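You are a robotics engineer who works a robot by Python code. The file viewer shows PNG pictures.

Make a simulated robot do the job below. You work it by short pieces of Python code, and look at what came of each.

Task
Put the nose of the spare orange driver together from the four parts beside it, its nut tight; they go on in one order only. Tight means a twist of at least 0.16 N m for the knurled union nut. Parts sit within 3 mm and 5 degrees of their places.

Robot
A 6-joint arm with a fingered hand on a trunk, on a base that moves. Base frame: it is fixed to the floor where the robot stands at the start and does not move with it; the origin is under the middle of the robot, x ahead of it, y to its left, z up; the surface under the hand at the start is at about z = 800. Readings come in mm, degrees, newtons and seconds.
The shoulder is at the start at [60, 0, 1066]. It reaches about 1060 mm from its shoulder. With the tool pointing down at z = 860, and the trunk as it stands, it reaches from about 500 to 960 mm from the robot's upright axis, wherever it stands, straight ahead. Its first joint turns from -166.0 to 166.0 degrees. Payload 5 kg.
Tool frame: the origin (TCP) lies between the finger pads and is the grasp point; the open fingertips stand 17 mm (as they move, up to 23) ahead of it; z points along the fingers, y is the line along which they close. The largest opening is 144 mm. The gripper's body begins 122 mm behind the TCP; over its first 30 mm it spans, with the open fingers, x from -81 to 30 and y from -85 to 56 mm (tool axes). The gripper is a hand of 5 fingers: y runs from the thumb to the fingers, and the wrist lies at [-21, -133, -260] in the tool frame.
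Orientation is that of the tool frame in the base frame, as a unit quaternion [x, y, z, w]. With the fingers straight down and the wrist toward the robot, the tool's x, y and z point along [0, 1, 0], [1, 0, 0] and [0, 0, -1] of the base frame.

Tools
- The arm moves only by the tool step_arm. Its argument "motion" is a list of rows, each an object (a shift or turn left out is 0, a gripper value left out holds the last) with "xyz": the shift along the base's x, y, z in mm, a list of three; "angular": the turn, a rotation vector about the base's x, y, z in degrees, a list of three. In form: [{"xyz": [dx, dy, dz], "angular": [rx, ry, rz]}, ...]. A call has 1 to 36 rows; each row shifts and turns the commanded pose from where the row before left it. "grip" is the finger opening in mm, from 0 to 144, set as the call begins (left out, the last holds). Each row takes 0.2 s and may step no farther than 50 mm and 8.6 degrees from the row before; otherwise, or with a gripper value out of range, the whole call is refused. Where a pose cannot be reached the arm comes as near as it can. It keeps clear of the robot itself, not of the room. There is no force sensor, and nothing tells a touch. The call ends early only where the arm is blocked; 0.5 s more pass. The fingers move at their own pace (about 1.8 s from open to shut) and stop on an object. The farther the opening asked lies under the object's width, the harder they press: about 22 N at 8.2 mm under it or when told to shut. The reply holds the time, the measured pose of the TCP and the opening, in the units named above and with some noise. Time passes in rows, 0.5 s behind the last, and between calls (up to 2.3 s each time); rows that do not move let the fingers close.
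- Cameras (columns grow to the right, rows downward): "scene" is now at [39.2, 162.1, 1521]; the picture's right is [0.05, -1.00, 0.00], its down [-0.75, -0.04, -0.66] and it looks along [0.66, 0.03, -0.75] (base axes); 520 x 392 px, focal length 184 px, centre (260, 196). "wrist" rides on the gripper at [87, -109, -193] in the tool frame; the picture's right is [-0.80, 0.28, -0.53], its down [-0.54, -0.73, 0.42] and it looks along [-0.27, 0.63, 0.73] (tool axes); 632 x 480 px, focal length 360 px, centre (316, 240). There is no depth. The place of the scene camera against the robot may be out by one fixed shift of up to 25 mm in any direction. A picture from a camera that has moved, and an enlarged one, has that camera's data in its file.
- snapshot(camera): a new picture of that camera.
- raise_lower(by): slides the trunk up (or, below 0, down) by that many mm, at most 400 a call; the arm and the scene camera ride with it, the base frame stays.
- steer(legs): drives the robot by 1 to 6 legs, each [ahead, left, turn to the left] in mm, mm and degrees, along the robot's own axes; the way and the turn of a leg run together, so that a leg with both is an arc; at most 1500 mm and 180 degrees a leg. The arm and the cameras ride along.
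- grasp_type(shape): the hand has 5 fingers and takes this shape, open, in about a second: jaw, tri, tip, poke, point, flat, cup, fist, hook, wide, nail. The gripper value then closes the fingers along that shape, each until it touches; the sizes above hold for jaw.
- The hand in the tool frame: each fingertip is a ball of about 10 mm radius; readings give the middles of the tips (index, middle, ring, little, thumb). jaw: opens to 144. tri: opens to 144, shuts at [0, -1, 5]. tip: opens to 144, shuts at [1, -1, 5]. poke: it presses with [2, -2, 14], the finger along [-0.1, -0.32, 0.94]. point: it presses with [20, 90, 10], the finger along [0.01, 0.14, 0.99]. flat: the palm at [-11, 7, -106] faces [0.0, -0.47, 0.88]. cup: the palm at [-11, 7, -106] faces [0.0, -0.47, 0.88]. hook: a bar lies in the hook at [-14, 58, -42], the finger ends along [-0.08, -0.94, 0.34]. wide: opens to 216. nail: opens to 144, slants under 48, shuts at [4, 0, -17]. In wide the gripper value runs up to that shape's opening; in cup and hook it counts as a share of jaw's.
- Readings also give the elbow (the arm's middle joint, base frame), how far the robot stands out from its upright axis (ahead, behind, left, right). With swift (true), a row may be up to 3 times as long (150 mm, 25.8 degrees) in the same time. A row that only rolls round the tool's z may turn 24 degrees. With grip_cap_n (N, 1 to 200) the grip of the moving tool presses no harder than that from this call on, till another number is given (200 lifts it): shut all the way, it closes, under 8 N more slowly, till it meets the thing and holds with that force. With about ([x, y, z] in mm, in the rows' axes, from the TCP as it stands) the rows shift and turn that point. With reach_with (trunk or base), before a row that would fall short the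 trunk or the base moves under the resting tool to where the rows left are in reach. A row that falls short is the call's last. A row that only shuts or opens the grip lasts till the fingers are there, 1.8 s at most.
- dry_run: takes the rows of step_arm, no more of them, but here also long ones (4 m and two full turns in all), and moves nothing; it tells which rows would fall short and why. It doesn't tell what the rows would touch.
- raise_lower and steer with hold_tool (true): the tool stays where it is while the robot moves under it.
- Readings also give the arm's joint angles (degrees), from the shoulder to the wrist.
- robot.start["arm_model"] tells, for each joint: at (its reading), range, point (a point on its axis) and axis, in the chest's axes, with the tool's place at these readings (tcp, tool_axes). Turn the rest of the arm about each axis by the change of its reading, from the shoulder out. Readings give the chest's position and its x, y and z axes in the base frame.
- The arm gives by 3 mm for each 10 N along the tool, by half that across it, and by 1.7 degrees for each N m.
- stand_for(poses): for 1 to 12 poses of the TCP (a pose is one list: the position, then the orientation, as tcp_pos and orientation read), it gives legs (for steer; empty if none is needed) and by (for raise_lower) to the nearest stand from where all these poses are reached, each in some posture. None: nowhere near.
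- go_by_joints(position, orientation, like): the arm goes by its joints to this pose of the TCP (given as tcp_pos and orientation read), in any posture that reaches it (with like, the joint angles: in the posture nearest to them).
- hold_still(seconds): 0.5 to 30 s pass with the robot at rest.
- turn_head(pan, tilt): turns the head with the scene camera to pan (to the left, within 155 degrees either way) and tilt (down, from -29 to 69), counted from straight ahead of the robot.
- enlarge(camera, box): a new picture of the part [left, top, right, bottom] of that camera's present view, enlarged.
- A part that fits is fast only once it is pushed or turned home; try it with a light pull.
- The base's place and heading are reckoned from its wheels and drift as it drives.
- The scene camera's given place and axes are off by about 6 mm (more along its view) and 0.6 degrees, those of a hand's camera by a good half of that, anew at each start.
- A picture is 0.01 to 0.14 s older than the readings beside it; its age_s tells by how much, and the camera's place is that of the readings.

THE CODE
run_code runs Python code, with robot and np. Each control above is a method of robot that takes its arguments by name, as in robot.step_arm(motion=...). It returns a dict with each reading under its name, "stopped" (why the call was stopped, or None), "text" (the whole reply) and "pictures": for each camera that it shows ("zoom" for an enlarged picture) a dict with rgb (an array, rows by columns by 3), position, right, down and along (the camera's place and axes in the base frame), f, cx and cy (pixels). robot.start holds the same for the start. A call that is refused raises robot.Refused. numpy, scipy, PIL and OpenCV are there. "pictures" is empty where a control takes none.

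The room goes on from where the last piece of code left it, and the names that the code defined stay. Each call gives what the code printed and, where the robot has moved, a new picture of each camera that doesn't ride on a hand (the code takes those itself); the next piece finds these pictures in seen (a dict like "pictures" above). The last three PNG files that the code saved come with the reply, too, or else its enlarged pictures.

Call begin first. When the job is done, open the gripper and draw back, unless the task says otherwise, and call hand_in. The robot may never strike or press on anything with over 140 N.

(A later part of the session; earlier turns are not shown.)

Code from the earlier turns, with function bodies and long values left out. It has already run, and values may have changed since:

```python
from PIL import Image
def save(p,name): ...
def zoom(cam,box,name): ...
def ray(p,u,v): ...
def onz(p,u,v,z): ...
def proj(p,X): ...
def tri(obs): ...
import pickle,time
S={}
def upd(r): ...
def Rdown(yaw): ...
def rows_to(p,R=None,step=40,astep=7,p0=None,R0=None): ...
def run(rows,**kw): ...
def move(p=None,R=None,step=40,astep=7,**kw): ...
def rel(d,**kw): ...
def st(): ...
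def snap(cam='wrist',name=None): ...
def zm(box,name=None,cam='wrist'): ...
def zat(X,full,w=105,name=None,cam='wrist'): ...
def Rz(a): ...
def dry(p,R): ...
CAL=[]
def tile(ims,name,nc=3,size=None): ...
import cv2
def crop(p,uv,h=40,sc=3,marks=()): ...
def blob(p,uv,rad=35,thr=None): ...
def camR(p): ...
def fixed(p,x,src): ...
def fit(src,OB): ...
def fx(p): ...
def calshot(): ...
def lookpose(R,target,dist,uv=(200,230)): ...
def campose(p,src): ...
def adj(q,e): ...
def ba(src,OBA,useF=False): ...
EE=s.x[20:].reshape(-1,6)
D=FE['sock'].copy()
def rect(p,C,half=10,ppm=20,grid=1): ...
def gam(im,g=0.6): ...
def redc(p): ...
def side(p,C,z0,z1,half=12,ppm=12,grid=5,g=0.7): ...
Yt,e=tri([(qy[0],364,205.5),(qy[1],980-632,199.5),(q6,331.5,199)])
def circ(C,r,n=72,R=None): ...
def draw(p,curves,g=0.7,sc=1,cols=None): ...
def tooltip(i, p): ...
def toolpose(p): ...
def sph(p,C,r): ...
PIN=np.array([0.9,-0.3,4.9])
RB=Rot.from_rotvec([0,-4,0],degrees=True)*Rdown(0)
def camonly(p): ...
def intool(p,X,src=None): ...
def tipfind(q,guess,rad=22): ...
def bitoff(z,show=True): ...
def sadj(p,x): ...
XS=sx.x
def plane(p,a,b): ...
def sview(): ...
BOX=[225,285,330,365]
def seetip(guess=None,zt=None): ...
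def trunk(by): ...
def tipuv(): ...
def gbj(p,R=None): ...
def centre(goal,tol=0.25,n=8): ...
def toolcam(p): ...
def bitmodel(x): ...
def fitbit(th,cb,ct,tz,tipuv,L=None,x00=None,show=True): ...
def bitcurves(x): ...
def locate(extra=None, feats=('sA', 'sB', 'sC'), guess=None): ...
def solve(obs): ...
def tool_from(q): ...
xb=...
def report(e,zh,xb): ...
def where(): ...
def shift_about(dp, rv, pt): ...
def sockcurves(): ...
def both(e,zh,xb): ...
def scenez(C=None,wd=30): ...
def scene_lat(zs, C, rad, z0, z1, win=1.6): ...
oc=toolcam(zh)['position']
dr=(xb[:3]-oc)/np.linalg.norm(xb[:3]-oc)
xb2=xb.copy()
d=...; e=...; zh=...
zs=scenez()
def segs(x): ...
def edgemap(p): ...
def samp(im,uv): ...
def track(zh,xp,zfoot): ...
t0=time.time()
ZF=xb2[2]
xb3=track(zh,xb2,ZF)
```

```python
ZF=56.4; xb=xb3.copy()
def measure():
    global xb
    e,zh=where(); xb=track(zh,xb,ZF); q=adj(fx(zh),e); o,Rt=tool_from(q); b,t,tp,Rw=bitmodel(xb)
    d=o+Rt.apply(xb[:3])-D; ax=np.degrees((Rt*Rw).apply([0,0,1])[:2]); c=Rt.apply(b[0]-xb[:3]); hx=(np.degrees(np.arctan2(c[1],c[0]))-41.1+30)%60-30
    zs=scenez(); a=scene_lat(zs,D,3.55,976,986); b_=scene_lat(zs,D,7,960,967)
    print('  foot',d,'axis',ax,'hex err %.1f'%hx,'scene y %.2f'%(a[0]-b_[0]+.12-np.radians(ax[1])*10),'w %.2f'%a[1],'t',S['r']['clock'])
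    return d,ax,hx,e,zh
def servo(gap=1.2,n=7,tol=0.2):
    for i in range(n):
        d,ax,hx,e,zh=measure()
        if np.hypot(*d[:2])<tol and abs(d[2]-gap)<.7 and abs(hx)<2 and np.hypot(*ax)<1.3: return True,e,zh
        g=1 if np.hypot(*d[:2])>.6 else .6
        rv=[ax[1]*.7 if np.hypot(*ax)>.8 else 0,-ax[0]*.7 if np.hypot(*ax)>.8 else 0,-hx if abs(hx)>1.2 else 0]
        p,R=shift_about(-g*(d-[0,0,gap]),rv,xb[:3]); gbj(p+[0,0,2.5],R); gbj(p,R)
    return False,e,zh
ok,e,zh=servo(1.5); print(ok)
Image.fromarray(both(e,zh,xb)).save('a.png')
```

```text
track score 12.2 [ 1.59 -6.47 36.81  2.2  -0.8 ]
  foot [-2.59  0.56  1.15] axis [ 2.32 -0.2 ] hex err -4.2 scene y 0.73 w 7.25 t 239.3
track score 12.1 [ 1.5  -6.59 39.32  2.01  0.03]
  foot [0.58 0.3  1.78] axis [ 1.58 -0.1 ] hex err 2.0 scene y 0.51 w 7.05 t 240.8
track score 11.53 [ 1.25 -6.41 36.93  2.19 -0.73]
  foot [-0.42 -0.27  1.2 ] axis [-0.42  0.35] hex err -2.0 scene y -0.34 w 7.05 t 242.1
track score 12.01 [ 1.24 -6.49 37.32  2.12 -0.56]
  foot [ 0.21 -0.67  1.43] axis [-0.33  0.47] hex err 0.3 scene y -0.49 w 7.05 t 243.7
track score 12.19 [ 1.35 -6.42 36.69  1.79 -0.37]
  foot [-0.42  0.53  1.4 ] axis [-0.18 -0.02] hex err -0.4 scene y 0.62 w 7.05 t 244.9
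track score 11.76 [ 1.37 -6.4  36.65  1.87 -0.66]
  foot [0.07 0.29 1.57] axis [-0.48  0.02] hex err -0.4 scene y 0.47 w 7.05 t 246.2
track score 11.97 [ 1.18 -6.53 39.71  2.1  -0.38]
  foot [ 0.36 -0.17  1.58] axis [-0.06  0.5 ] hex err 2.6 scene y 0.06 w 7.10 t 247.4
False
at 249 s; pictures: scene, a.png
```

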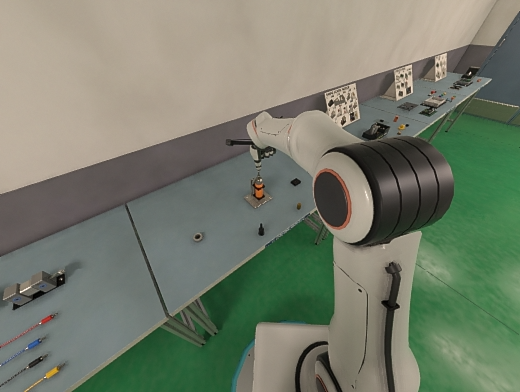

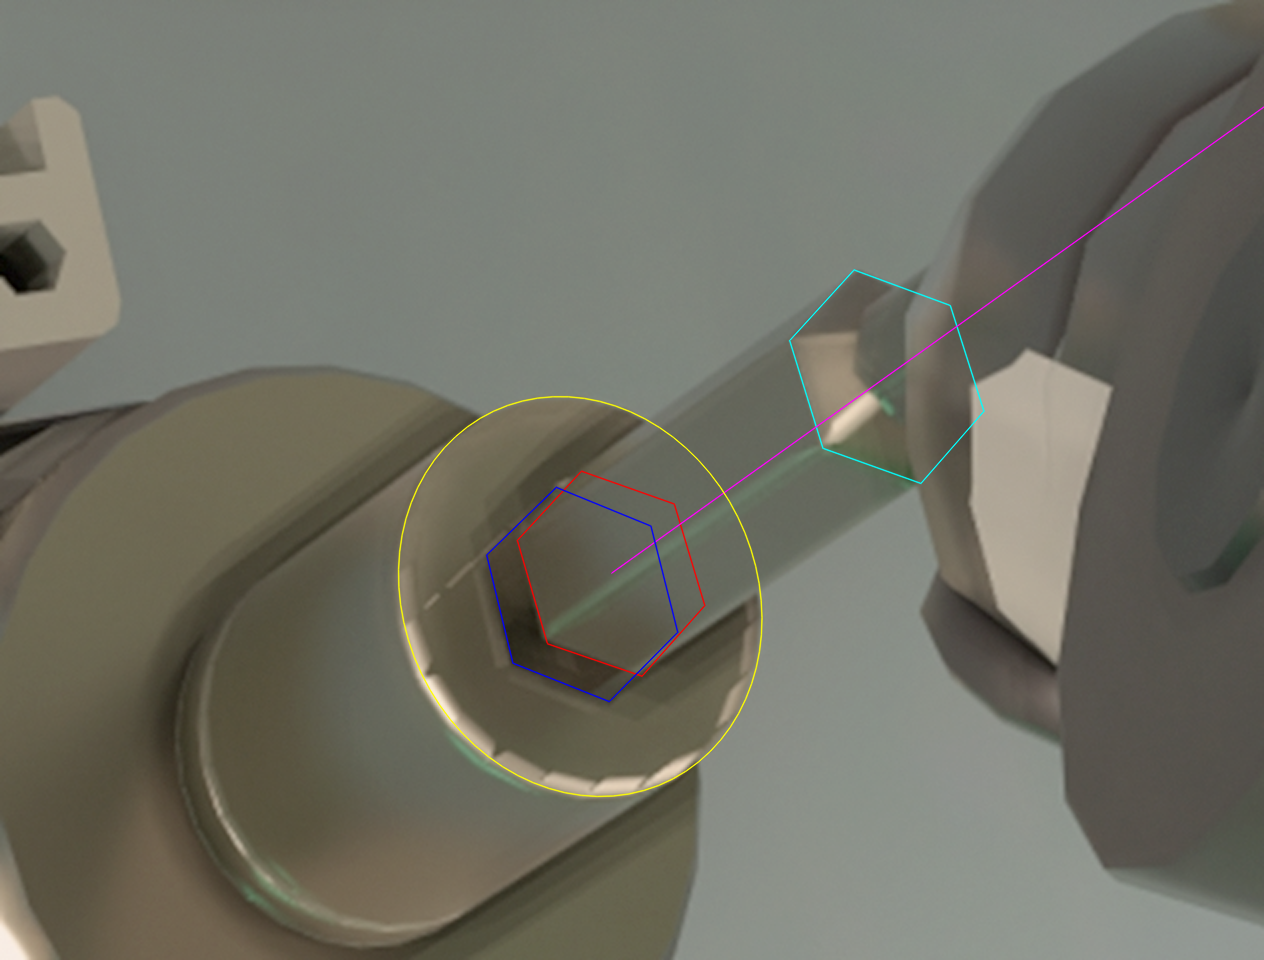

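```python
ZF=56.1
d,ax,hx,e,zh=measure()
p,R=shift_about(-0.6*np.array([d[0],d[1],0])+[0,0,-(d[2]+1.3)],[0,0,0],xb[:3]); gbj(p,R)
e,zh=where(); report(e,zh,xb); print(S['r']['fingertips'][0],S['r']['fingertips'][4])
Image.fromarray(both(e,zh,xb)).save('a.png')
zs=scenez(); Image.fromarray(side(adj(zs,XS),D,955,1000,12,22)).save('b.png')
```

```text
track score 11.99 [ 1.4  -6.57 36.68  2.13 -0.87]
  foot [-0.72  0.35  1.9 ] axis [-0.42  0.37] hex err -3.1 scene y 0.43 w 7.05 t 248.7
foot-socket [-0.48 -0.87 -1.64] axis deg [-0.4   0.36] hex 38.0
[1.7, 10.0, 6.3] [1.8, -12.1, 3.5]
at 249 s; pictures: scene, a.png, b.png
```

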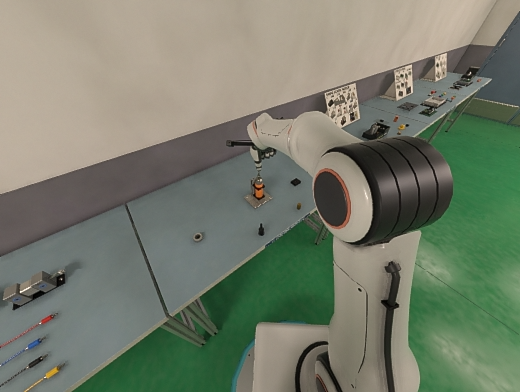

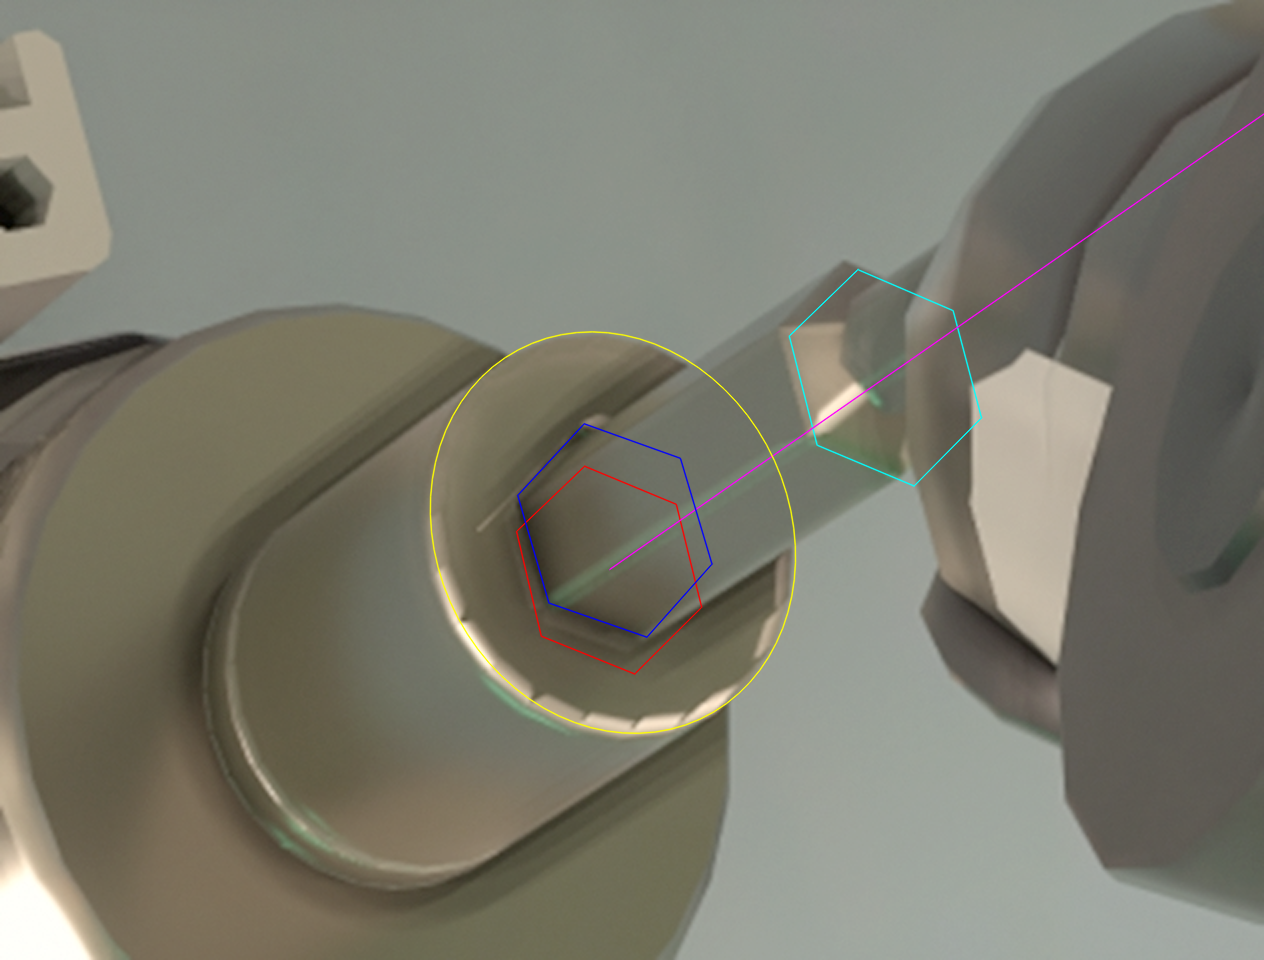

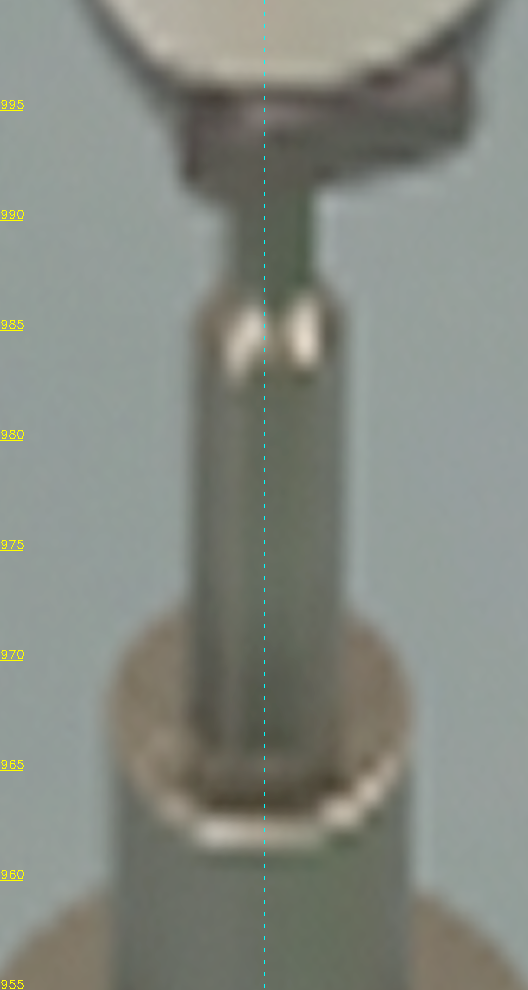

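```python
ims=[]
def hand_off():
    e,zh=where(); q=adj(fx(zh),e); o,Rt=tool_from(q); return o+Rt.apply(xb[:3])-D,e,zh
d,e,zh=hand_off()
for i in range(3):
    gbj(S['cp']+[-.7*d[0],-.7*d[1],-3]); d,e,zh=hand_off(); print(d,S['r']['fingertips'][0],S['r']['fingertips'][4])
    z=zm(BOX); q=adj(fx(z),e); o,Rt=tool_from(q); ims.append(draw(q,[o+Rt.apply(c) for c in bitcurves(xb)][1:2],.7,1))
tile(ims,'a.png',3)
zs=scenez(); Image.fromarray(side(adj(zs,XS),D,955,1000,12,22)).save('b.png')
```

```text
[ 0.24  0.28 -3.9 ] [1.7, 10.0, 6.3] [1.8, -12.1, 3.5]
[ 0.73 -0.04 -6.1 ] [1.7, 10.0, 6.3] [-0.2, -11.7, 3.9]
[-0.01  0.42 -9.42] [1.7, 10.0, 6.3] [-0.2, -11.7, 3.9]
at 251 s; pictures: scene, a.png, b.png
```

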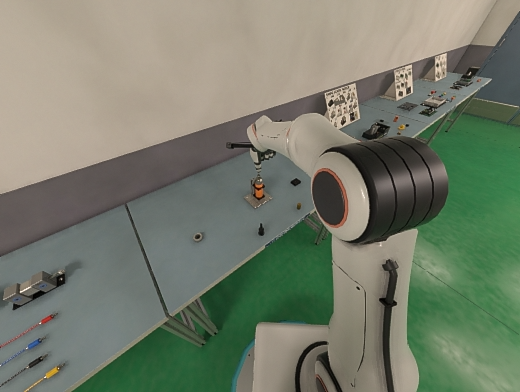

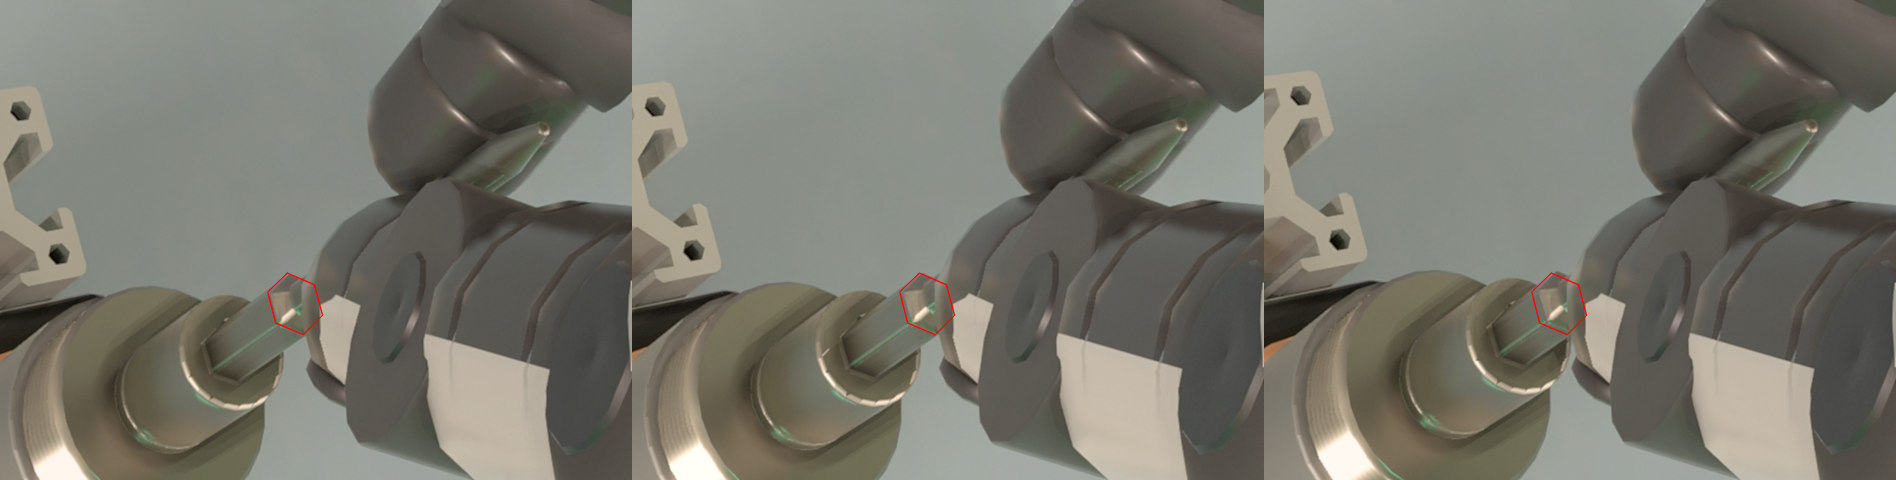

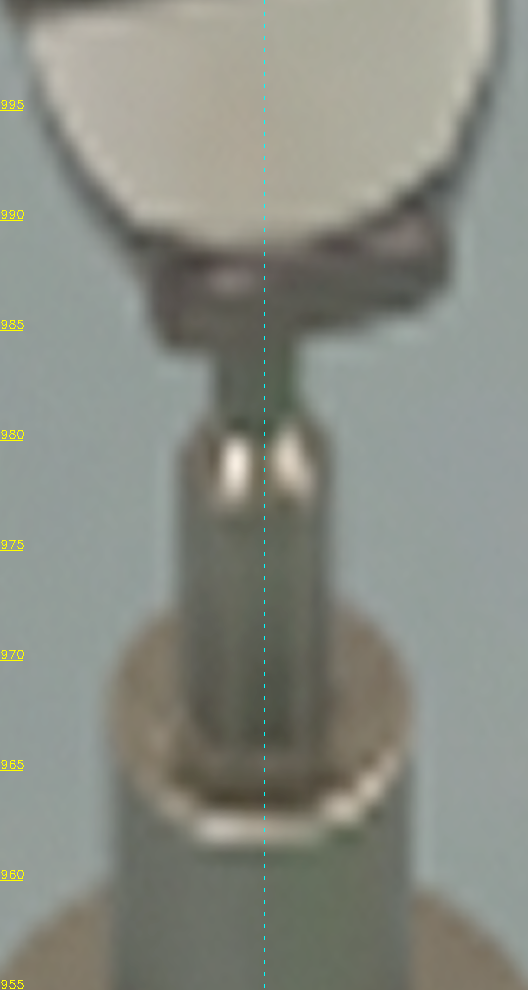

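```python
ims=[]
for i in range(3):
    gbj(S['cp']+[-.6*d[0],-.6*d[1],-2.5]); d,e,zh=hand_off(); print(d,S['r']['fingertips'][0],S['r']['fingertips'][4])
    z=zm(BOX); q=adj(fx(z),e); o,Rt=tool_from(q); ims.append(draw(q,[o+Rt.apply(c) for c in bitcurves(xb)][1:2],.7,1))
tile(ims,'a.png',3)
zs=scenez(); Image.fromarray(side(adj(zs,XS),D,955,1000,12,22)).save('b.png')
```

```text
[  0.55  -0.67 -12.83] [2.1, 7.9, 6.1] [1.2, -11.2, 3.9]
[ -0.21   0.38 -14.18] [2.1, 7.9, 6.1] [1.2, -11.2, 3.9]
[ -0.04   0.13 -16.21] [2.1, 8.6, 6.2] [1.2, -11.2, 3.9]
at 253 s; pictures: scene, a.png, b.png
```

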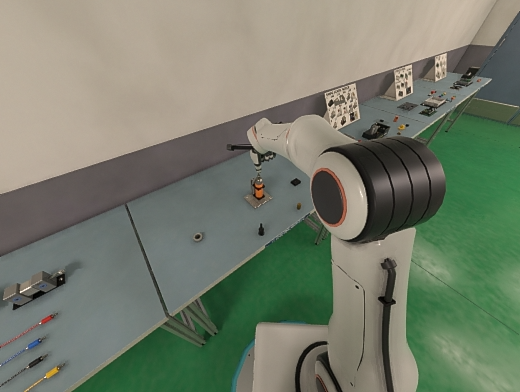

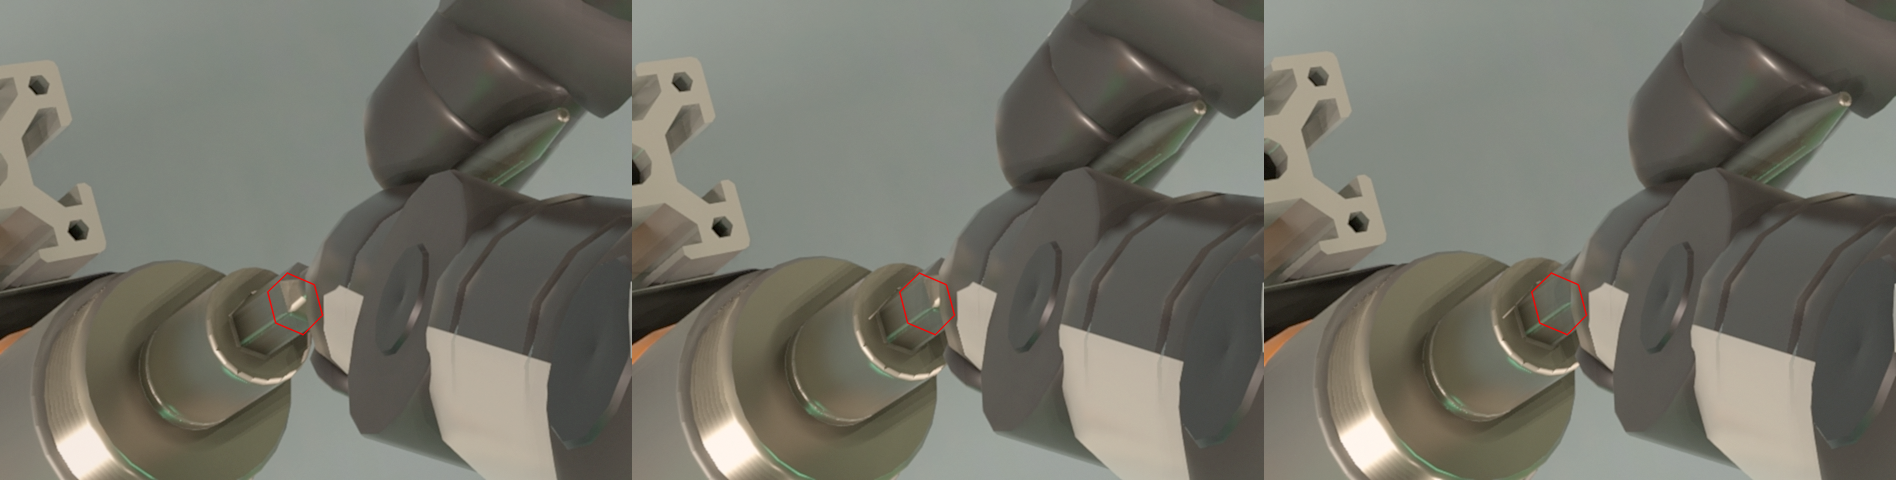

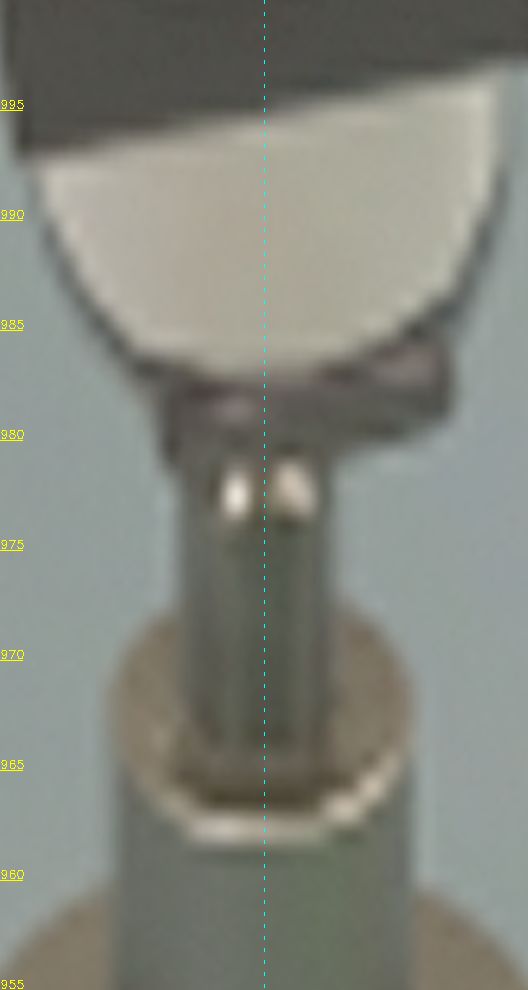

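```python
q=adj(fx(CAL[6]['z']['sock']),EE[6]); v=(D-q['position']); print(v[:2]/-v[2])
im=rect(q,D,6,50).astype(float); im=np.clip((im-10)/110,0,1)**.8*255; im=im.astype(np.uint8)
im2=im.copy()
for dep,col in [(10,(255,0,0)),(16,(0,255,255))]:
    a=np.radians(41.1+60*np.arange(7)); P=np.stack([3.8*np.cos(a),3.8*np.sin(a)],1)-v[:2]/-v[2]*dep
    cv2.polylines(im2,[np.stack([300+P[:,0]*50,300-P[:,1]*50],1).astype(np.int32)],False,col,1)
tile([im,im2],'a.png',2)
```

```text
[ 0.26 -0.09]
at 253 s; pictures: a.png
```

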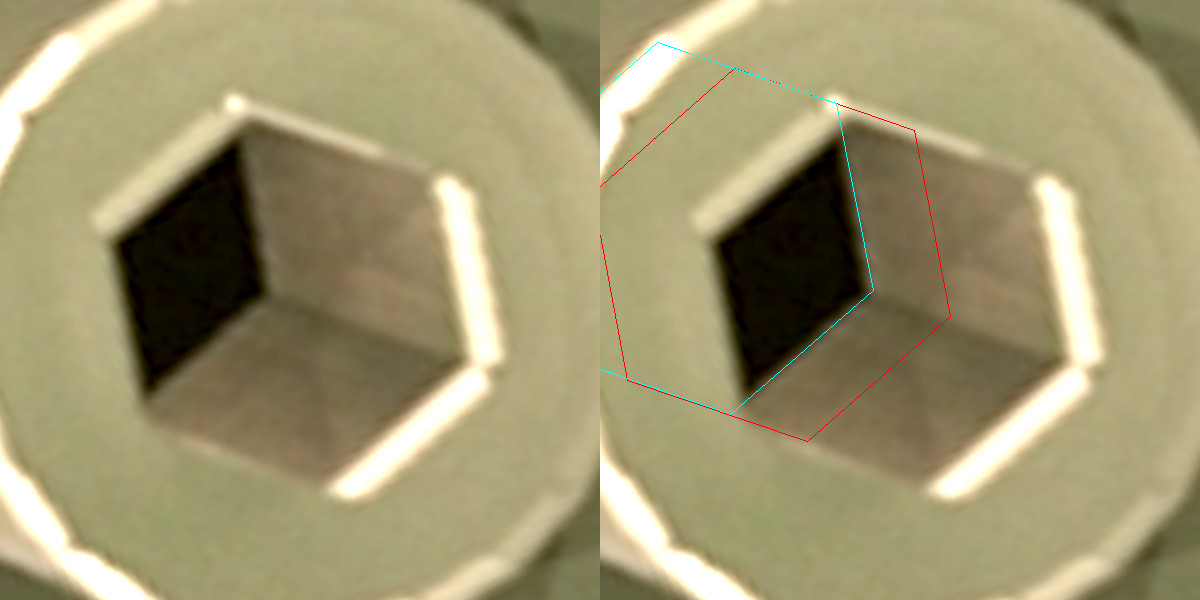

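```python
run([{}]*6,grip=20); rel([0,0,45],step=10); upd(robot.hold_still(seconds=.5))
zs=scenez(D+[0,0,25],40); Image.fromarray(side(adj(zs,XS),D,955,1040,12,11)).save('b.png')
w,obs=locate(feats=('sA','sB','sC')); e,rs=solve(obs); z=zat(D+[0,0,25],fx(w),105); q=adj(fx(z),e)
tile([side(q,D,955,1040,12,11),side(adj(zs,XS),D,955,1040,12,11)],'b.png',2); save(z,'a.png')
```

```text
at 257 s; pictures: scene, b.png, a.png
```

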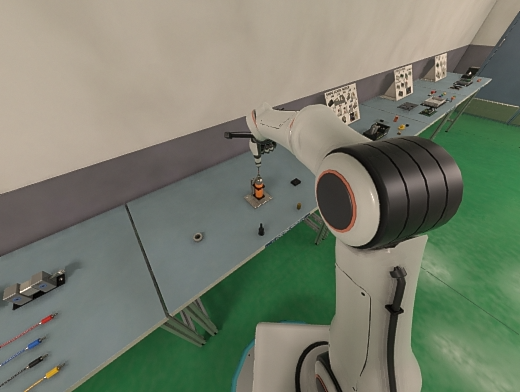

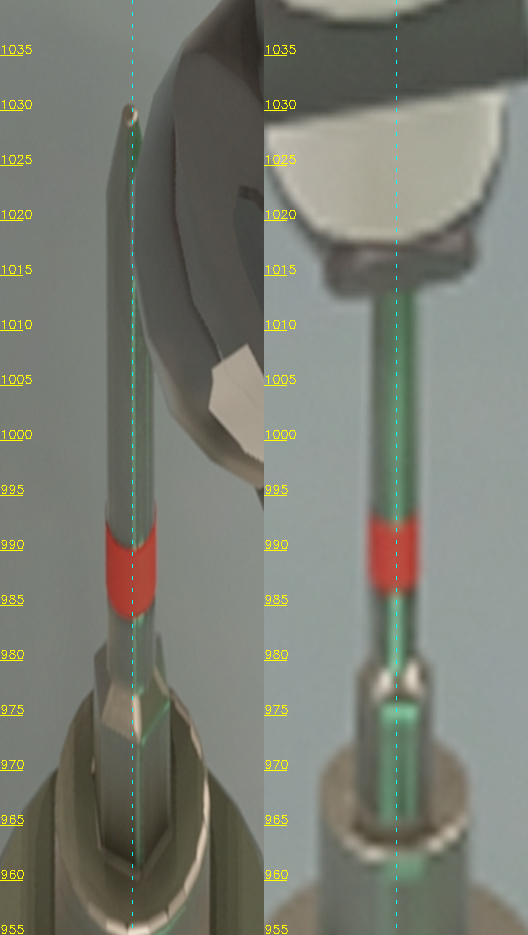

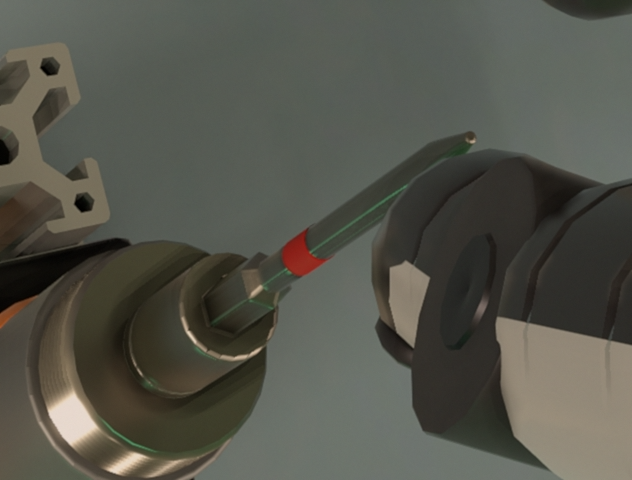

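```python
rel([0,0,20]); r=upd(robot.grasp_type(shape='poke')); print(r['text'])
move([D[0]+2,D[1]-2,1062],Rdown(0),step=10); upd(robot.hold_still(seconds=.5)); st(); print(S['r']['fingertips'])
w=snap('wrist','a.png'); zs=scenez(D+[0,0,60],60); save(zs,'b.png')
```

```text
clock: 259.6
tcp_pos: [753.0, 204.5, 1070.9]
orientation: [0.696, 0.715, 0.044, 0.039]
opening: 0.0
shape: poke
fingertips: [[2.0, 8.2, 7.2], [-13.1, -4.8, -60.2], [-35.7, -10.3, -74.6], [-55.3, -11.4, -81.3], [13.0, -1.6, -54.5]]
joint angles: [-18.5, 19.1, 0.0, 86.9, -31.2, 38.5, 20.9]
elbow: [206.1, 47.9, 1394.7]
trunk travel left (down, up): [-475.0, 115.0]
robot x, y, heading: [-0.2, 4.1, 0.1]
stands out: [813.0, 319.0, 319.0, 319.0]
chest position: [1.3, 1.9, 1068.7]
chest axes: [[1.0, 0.0, -0.0011], [0.0, 1.0, -0.0009], [0.0011, 0.0009, 1.0]]
head pan, tilt: [3.0, 45.0]
cmd [ 757.1   204.04 1062.  ] meas [ 758.1  204.6 1062. ] dp [1.   0.56 0.  ] dR [ 0.   -0.    0.08] open 0.0 q [-18.0, 24.4, 0.0, 78.3, -29.0, 49.7, 13.3] chestz 1068.7 t 260.8
[[4.0, -0.1, 4.4], [-13.2, -4.7, -66.9], [-36.2, -9.3, -79.2], [-53.6, -11.8, -86.9], [7.7, -4.8, -57.8]]
at 261 s; pictures: scene, a.png, b.png
```

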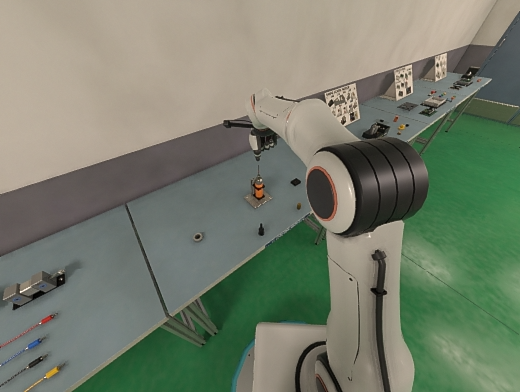

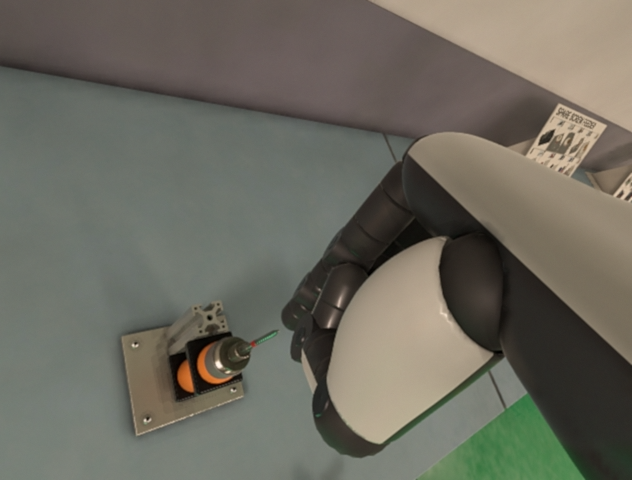

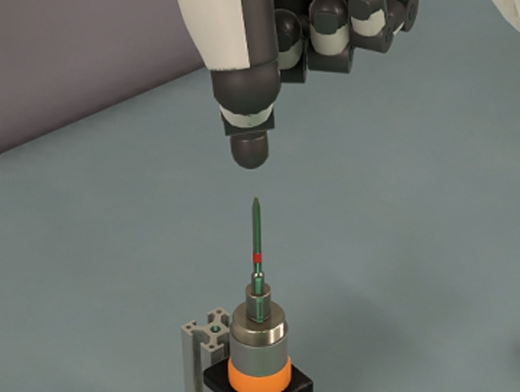

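```python
upd(robot.hold_still(seconds=1)); print(S['r']['fingertips'][0])
w,obs=locate(feats=('sA','sB','sC')); e,rs=solve(obs); z=zm([235,275,340,355]); q=adj(fx(z),e); o,Rt=tool_from(q)
C=o+Rt.apply(S['r']['fingertips'][0]); print(C,C-D)
Image.fromarray(draw(q,[sph(q,C,9.7),np.array([D,D+[0,0,100]])],.5,2)).save('a.png')
zs=scenez(D+[0,0,70],40); qs=adj(zs,XS); Image.fromarray(draw(qs,[sph(qs,C,9.7),np.array([D,D+[0,0,100]])],.5,2)).save('b.png')
```

```text
[4.0, -0.1, 4.4]
[ 756.97  208.62 1057.33] [ 1.87  2.58 89.44]
at 262 s; pictures: scene, a.png, b.png
```

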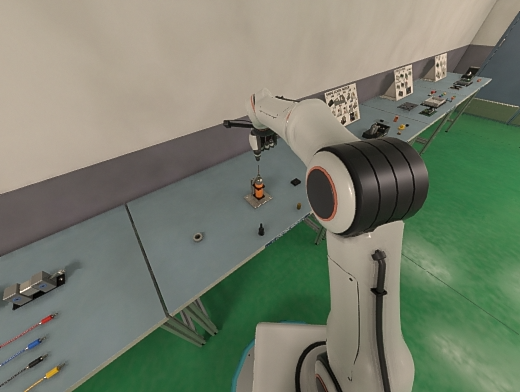

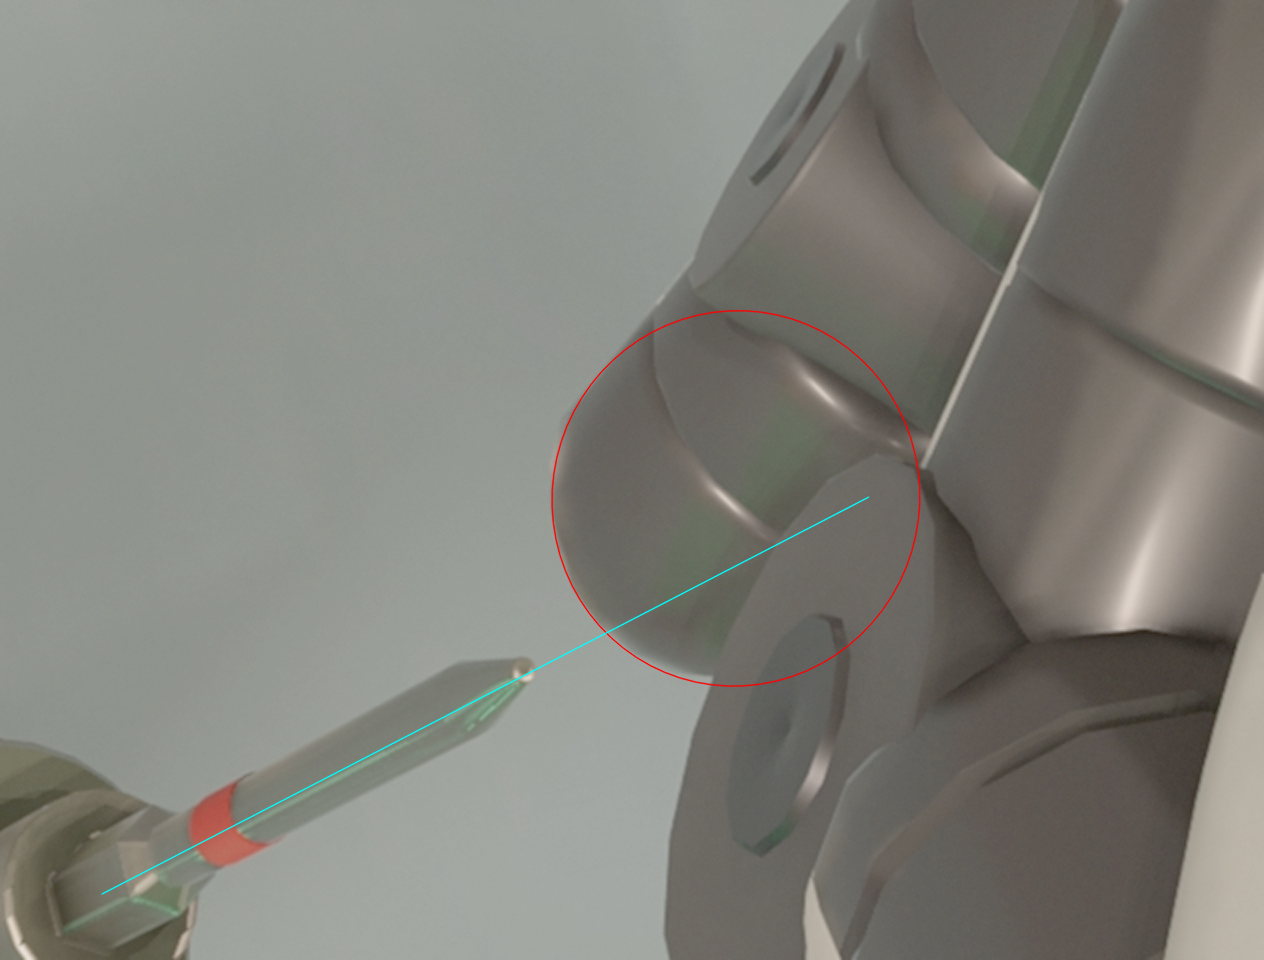

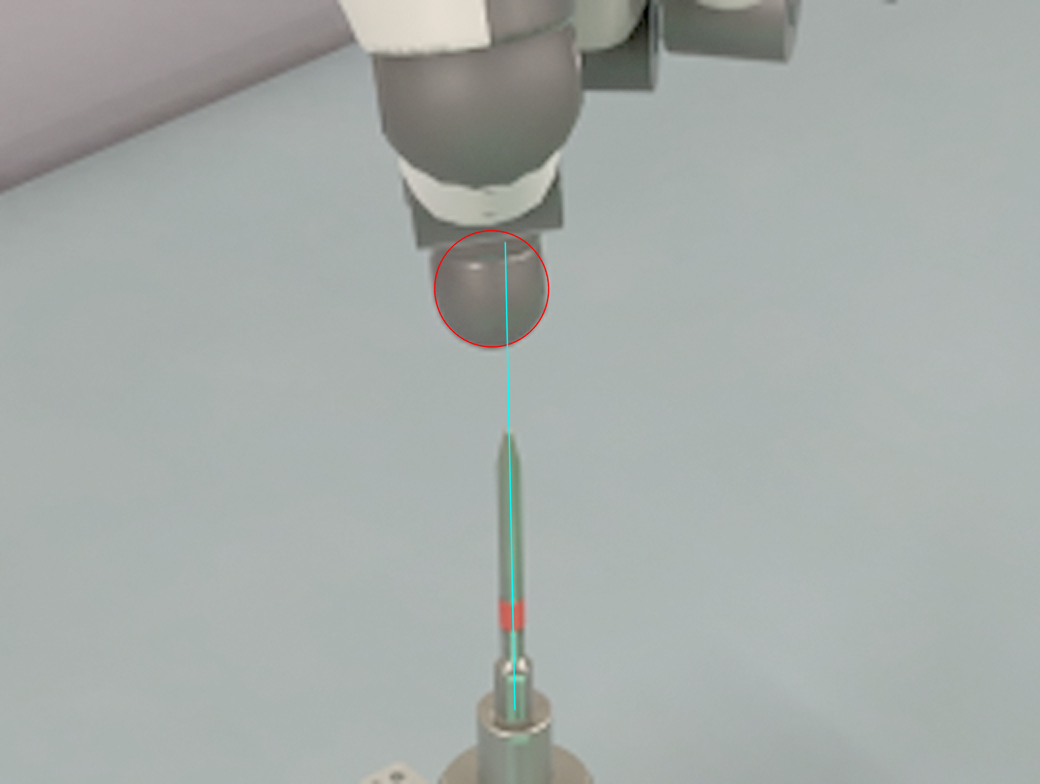

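```python
def ringz():
    w,obs=locate(feats=('sA','sB','sC')); e,rs=solve(obs); z=zm([225,285,330,365]); q=adj(fx(z),e); o,Rt=tool_from(q)
    oo,dd=ray(q,*redc(q)); t=((D[:2]-oo[:2])@dd[:2])/(dd[:2]@dd[:2]); P=oo+t*dd
    return P,o,o+Rt.apply(S['r']['fingertips'][0]),z
gbj(S['cp']+[-2.0,-2.6,-14]); P,o,C,z=ringz(); print('ring',P-D,'tcp z',o[2],'ball',C-D)
ims=[]
for i in range(7):
    dd=-0.6*(C-D); gbj(S['cp']+[dd[0] if i<2 else 0,dd[1] if i<2 else 0,-2.0]); P,o,C,z=ringz(); print('cmd %.1f'%S['cp'][2],'ring',P-D,'tcp z %.1f'%o[2],'ball',C-D,S['r']['fingertips'][0])
    ims.append(gam(z['rgb'],.6))
tile(ims[-3:],'a.png',3)
```

```text
ring [ 0.15  0.2  19.47] tcp z 1048.4472849194865 ball [ 0.08 -0.01 76.15]
cmd 1046.0 ring [ 0.03  0.04 19.34] tcp z 1046.6 ball [ 0.2  -0.25 74.25] [4.0, -0.1, 4.4]
cmd 1044.0 ring [ 0.15  0.21 19.67] tcp z 1044.6 ball [ 0.01 -0.35 72.27] [4.0, -0.1, 4.4]
cmd 1042.0 ring [-0.13 -0.17 19.64] tcp z 1043.1 ball [-0.51 -1.88 71.65] [2.7, -1.0, 3.6]
cmd 1040.0 ring [ 0.19  0.26 20.78] tcp z 1042.6 ball [ 0.8  -1.47 71.37] [3.0, -0.2, 3.3]
cmd 1038.0 ring [ 0.05  0.06 19.1 ] tcp z 1041.4 ball [ 0.21 -1.4  70.22] [3.0, -0.2, 3.3]
cmd 1036.0 ring [ 0.18  0.24 18.17] tcp z 1040.1 ball [ 0.32 -0.92 68.58] [3.3, -0.9, 3.6]
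cmd 1034.0 ring [ 0.22  0.31 17.34] tcp z 1038.7 ball [-0.34 -0.92 67.25] [3.3, -0.9, 3.6]
at 268 s; pictures: scene, a.png
```

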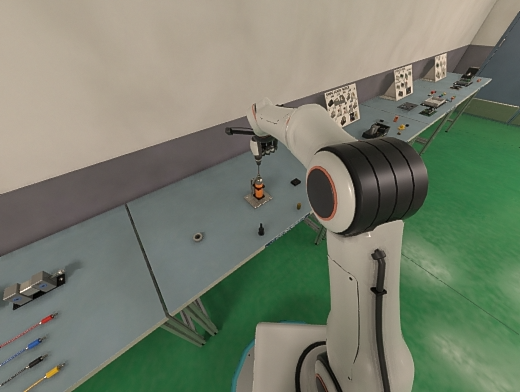

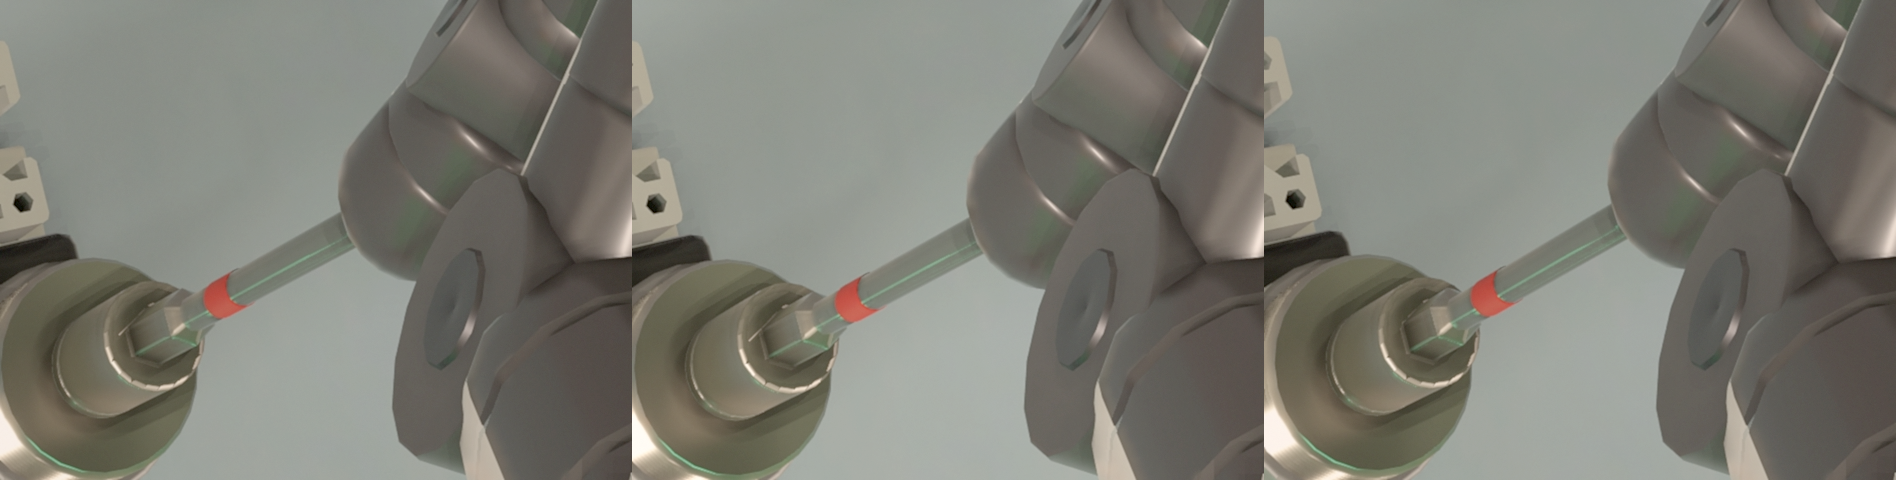

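```python
ims=[]
for i in range(5):
    gbj(S['cp']+[0,0,-2.0]); P,o,C,z=ringz(); print('cmd %.1f'%S['cp'][2],'ring',P-D,'tcp z %.1f'%o[2],'ball',C-D,S['r']['fingertips'][0])
    ims.append(gam(z['rgb'],.6))
    if o[2]-S['cp'][2]>9 or P[2]-D[2]<12.6: break
tile(ims[-3:],'a.png',3)
```

```text
cmd 1032.0 ring [ 0.1   0.14 14.59] tcp z 1036.7 ball [-0.14 -0.8  65.17] [3.3, -0.9, 3.6]
cmd 1030.0 ring [ 0.26  0.35 14.39] tcp z 1035.5 ball [ 2.66 -1.52 63.67] [2.6, 1.5, 4.0]
cmd 1028.0 ring [ 0.43  0.59 14.82] tcp z 1035.1 ball [ 2.95 -0.93 61.69] [3.0, 1.2, 5.5]
cmd 1026.0 ring [ 0.55  0.76 15.12] tcp z 1035.0 ball [ 4.42 -1.76 61.97] [2.0, 2.8, 5.2]
at 270 s; pictures: scene, a.png
```

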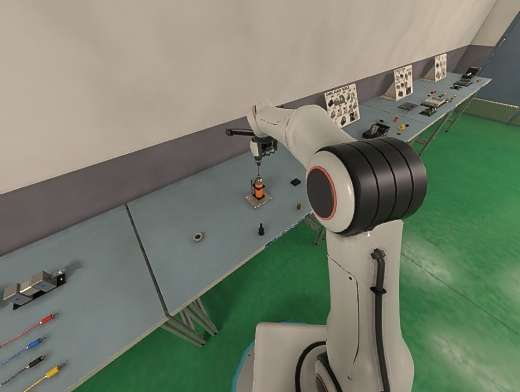

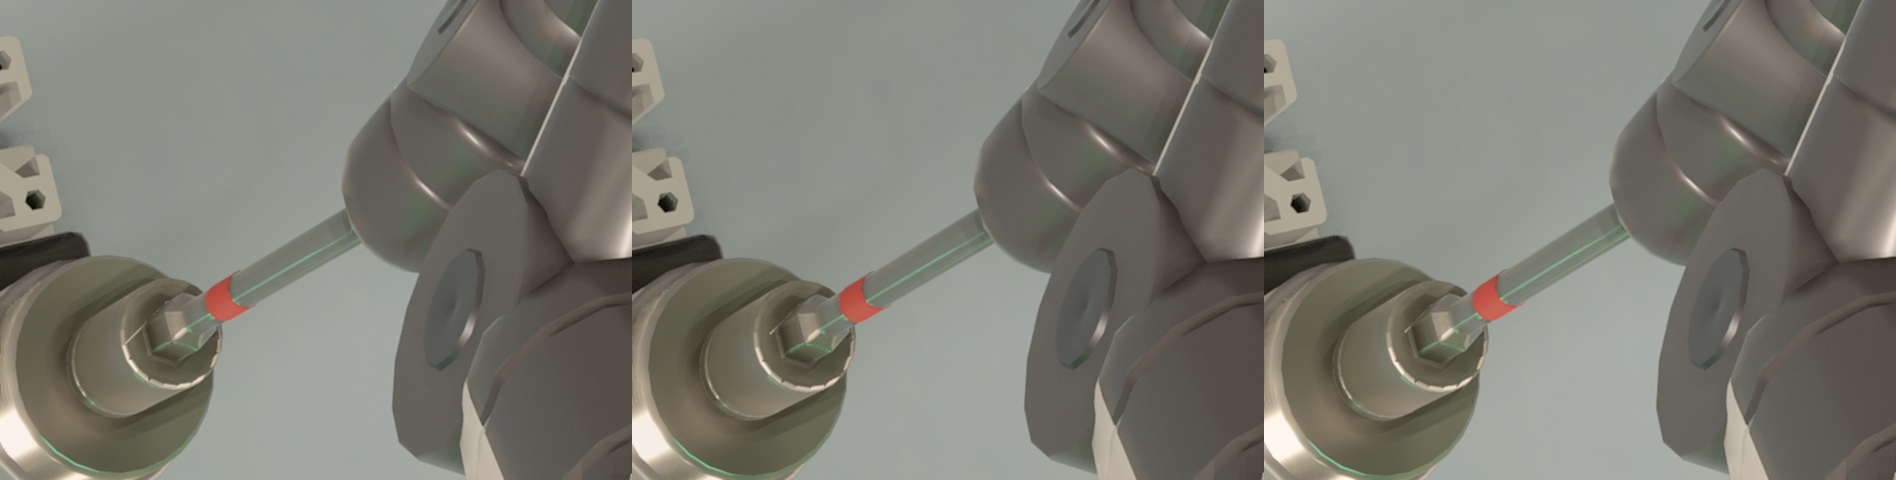

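```python
gbj(S['cp']+[0,0,8]); gbj(S['cp']+[0,0,14]); rel([0,0,15],step=8); rel([-20,-40,0]); upd(robot.hold_still(seconds=.5))
zs=scenez(D+[0,0,25],40)
w,obs=locate(feats=('sA','sB','sC')); e,rs=solve(obs); print(rs); z=zat(D+[0,0,25],fx(w),105); q=adj(fx(z),e)
tile([side(q,D,955,1040,12,11),side(adj(zs,XS),D,955,1040,12,11)],'b.png',2); Image.fromarray(draw(q,sockcurves(),.7,2)).save('a.png')
```

```text
[-0.03 -0.2  -0.31 -0.12  0.45  0.21]
at 274 s; pictures: scene, b.png, a.png
```

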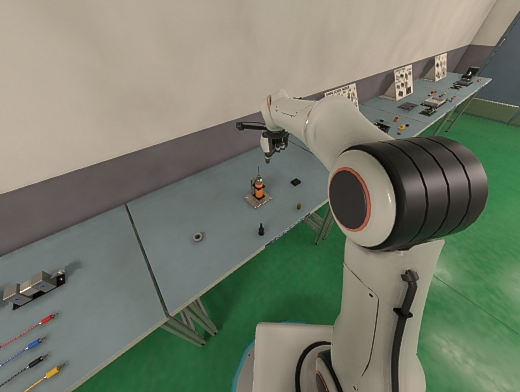

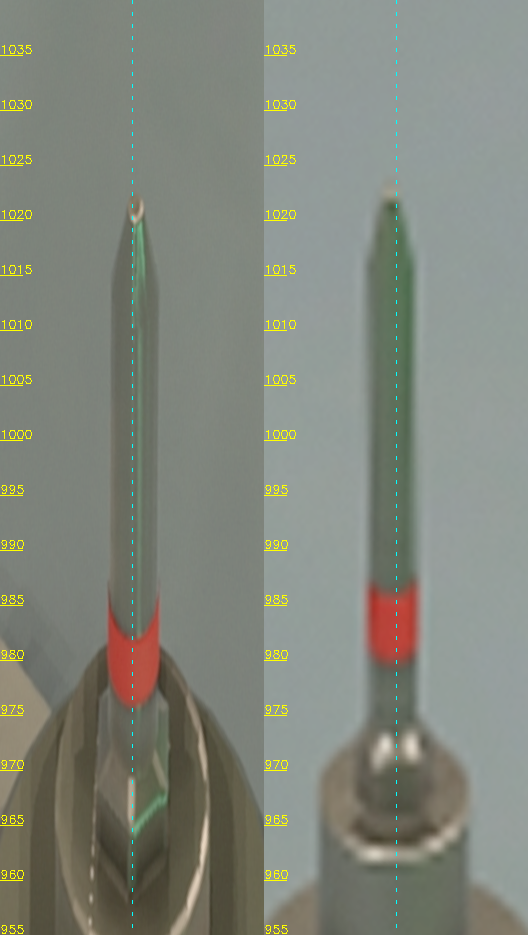

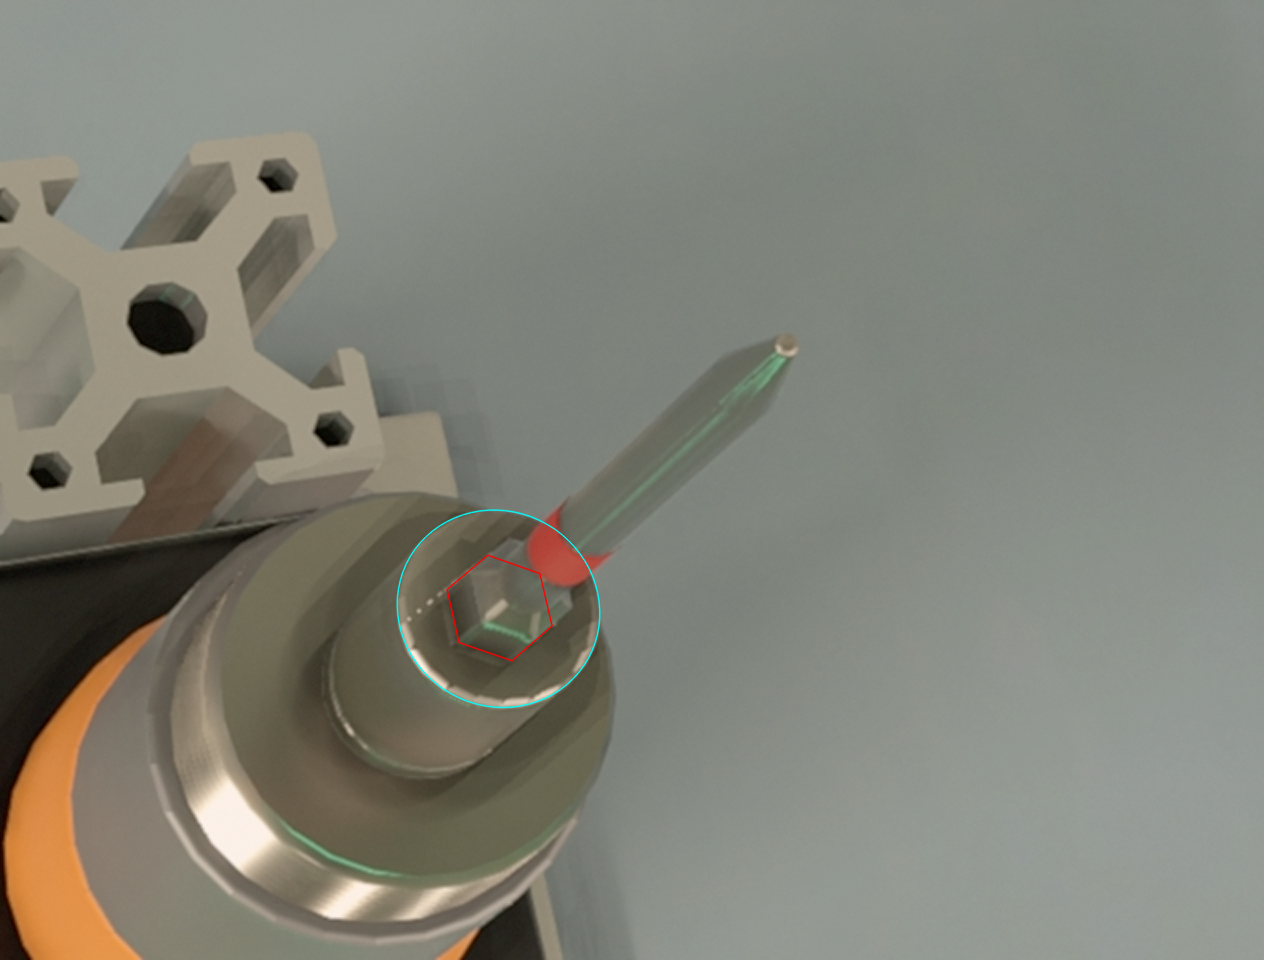

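```python
move([700,20,1080],RB); r=upd(robot.grasp_type(shape='tri')); run([{}]*8,grip=32,grip_cap_n=4); print(S['r']['fingertips'],S['r']['opening'])
GC=np.array([0.2,2.0,5.0])   # cap axis point at pad height, tool frame
move(np.array([Yt[0],Yt[1],900])-RB.apply(GC)); move(np.array([Yt[0],Yt[1],855])-RB.apply(GC),step=15); upd(robot.hold_still(seconds=.5)); st()
w=snap('wrist','b.png'); z=zm([220,260,380,381]); q=fx(z)
Image.fromarray(draw(q,[circ([Yt[0],Yt[1],830],9),circ([Yt[0],Yt[1],830],2.7),circ([Yt[0],Yt[1],800],10)],.6,2)).save('a.png')
```

```text
[[11.2, 26.8, 5.6], [-11.8, 26.5, 5.8], [-35.1, -9.9, -77.8], [-50.9, -12.0, -86.8], [0.1, -26.4, 3.7]] 32.6
cmd [698.24   0.8  859.85] meas [696.3   2.1 859.8] dp [-1.94  1.3  -0.05] dR [-0.33  0.11  0.23] open 32.6 q [2.3, 22.7, 0.0, 113.2, 22.8, 4.0, -26.8] chestz 1068.2 t 283.6
at 284 s; pictures: scene, b.png, a.png
```

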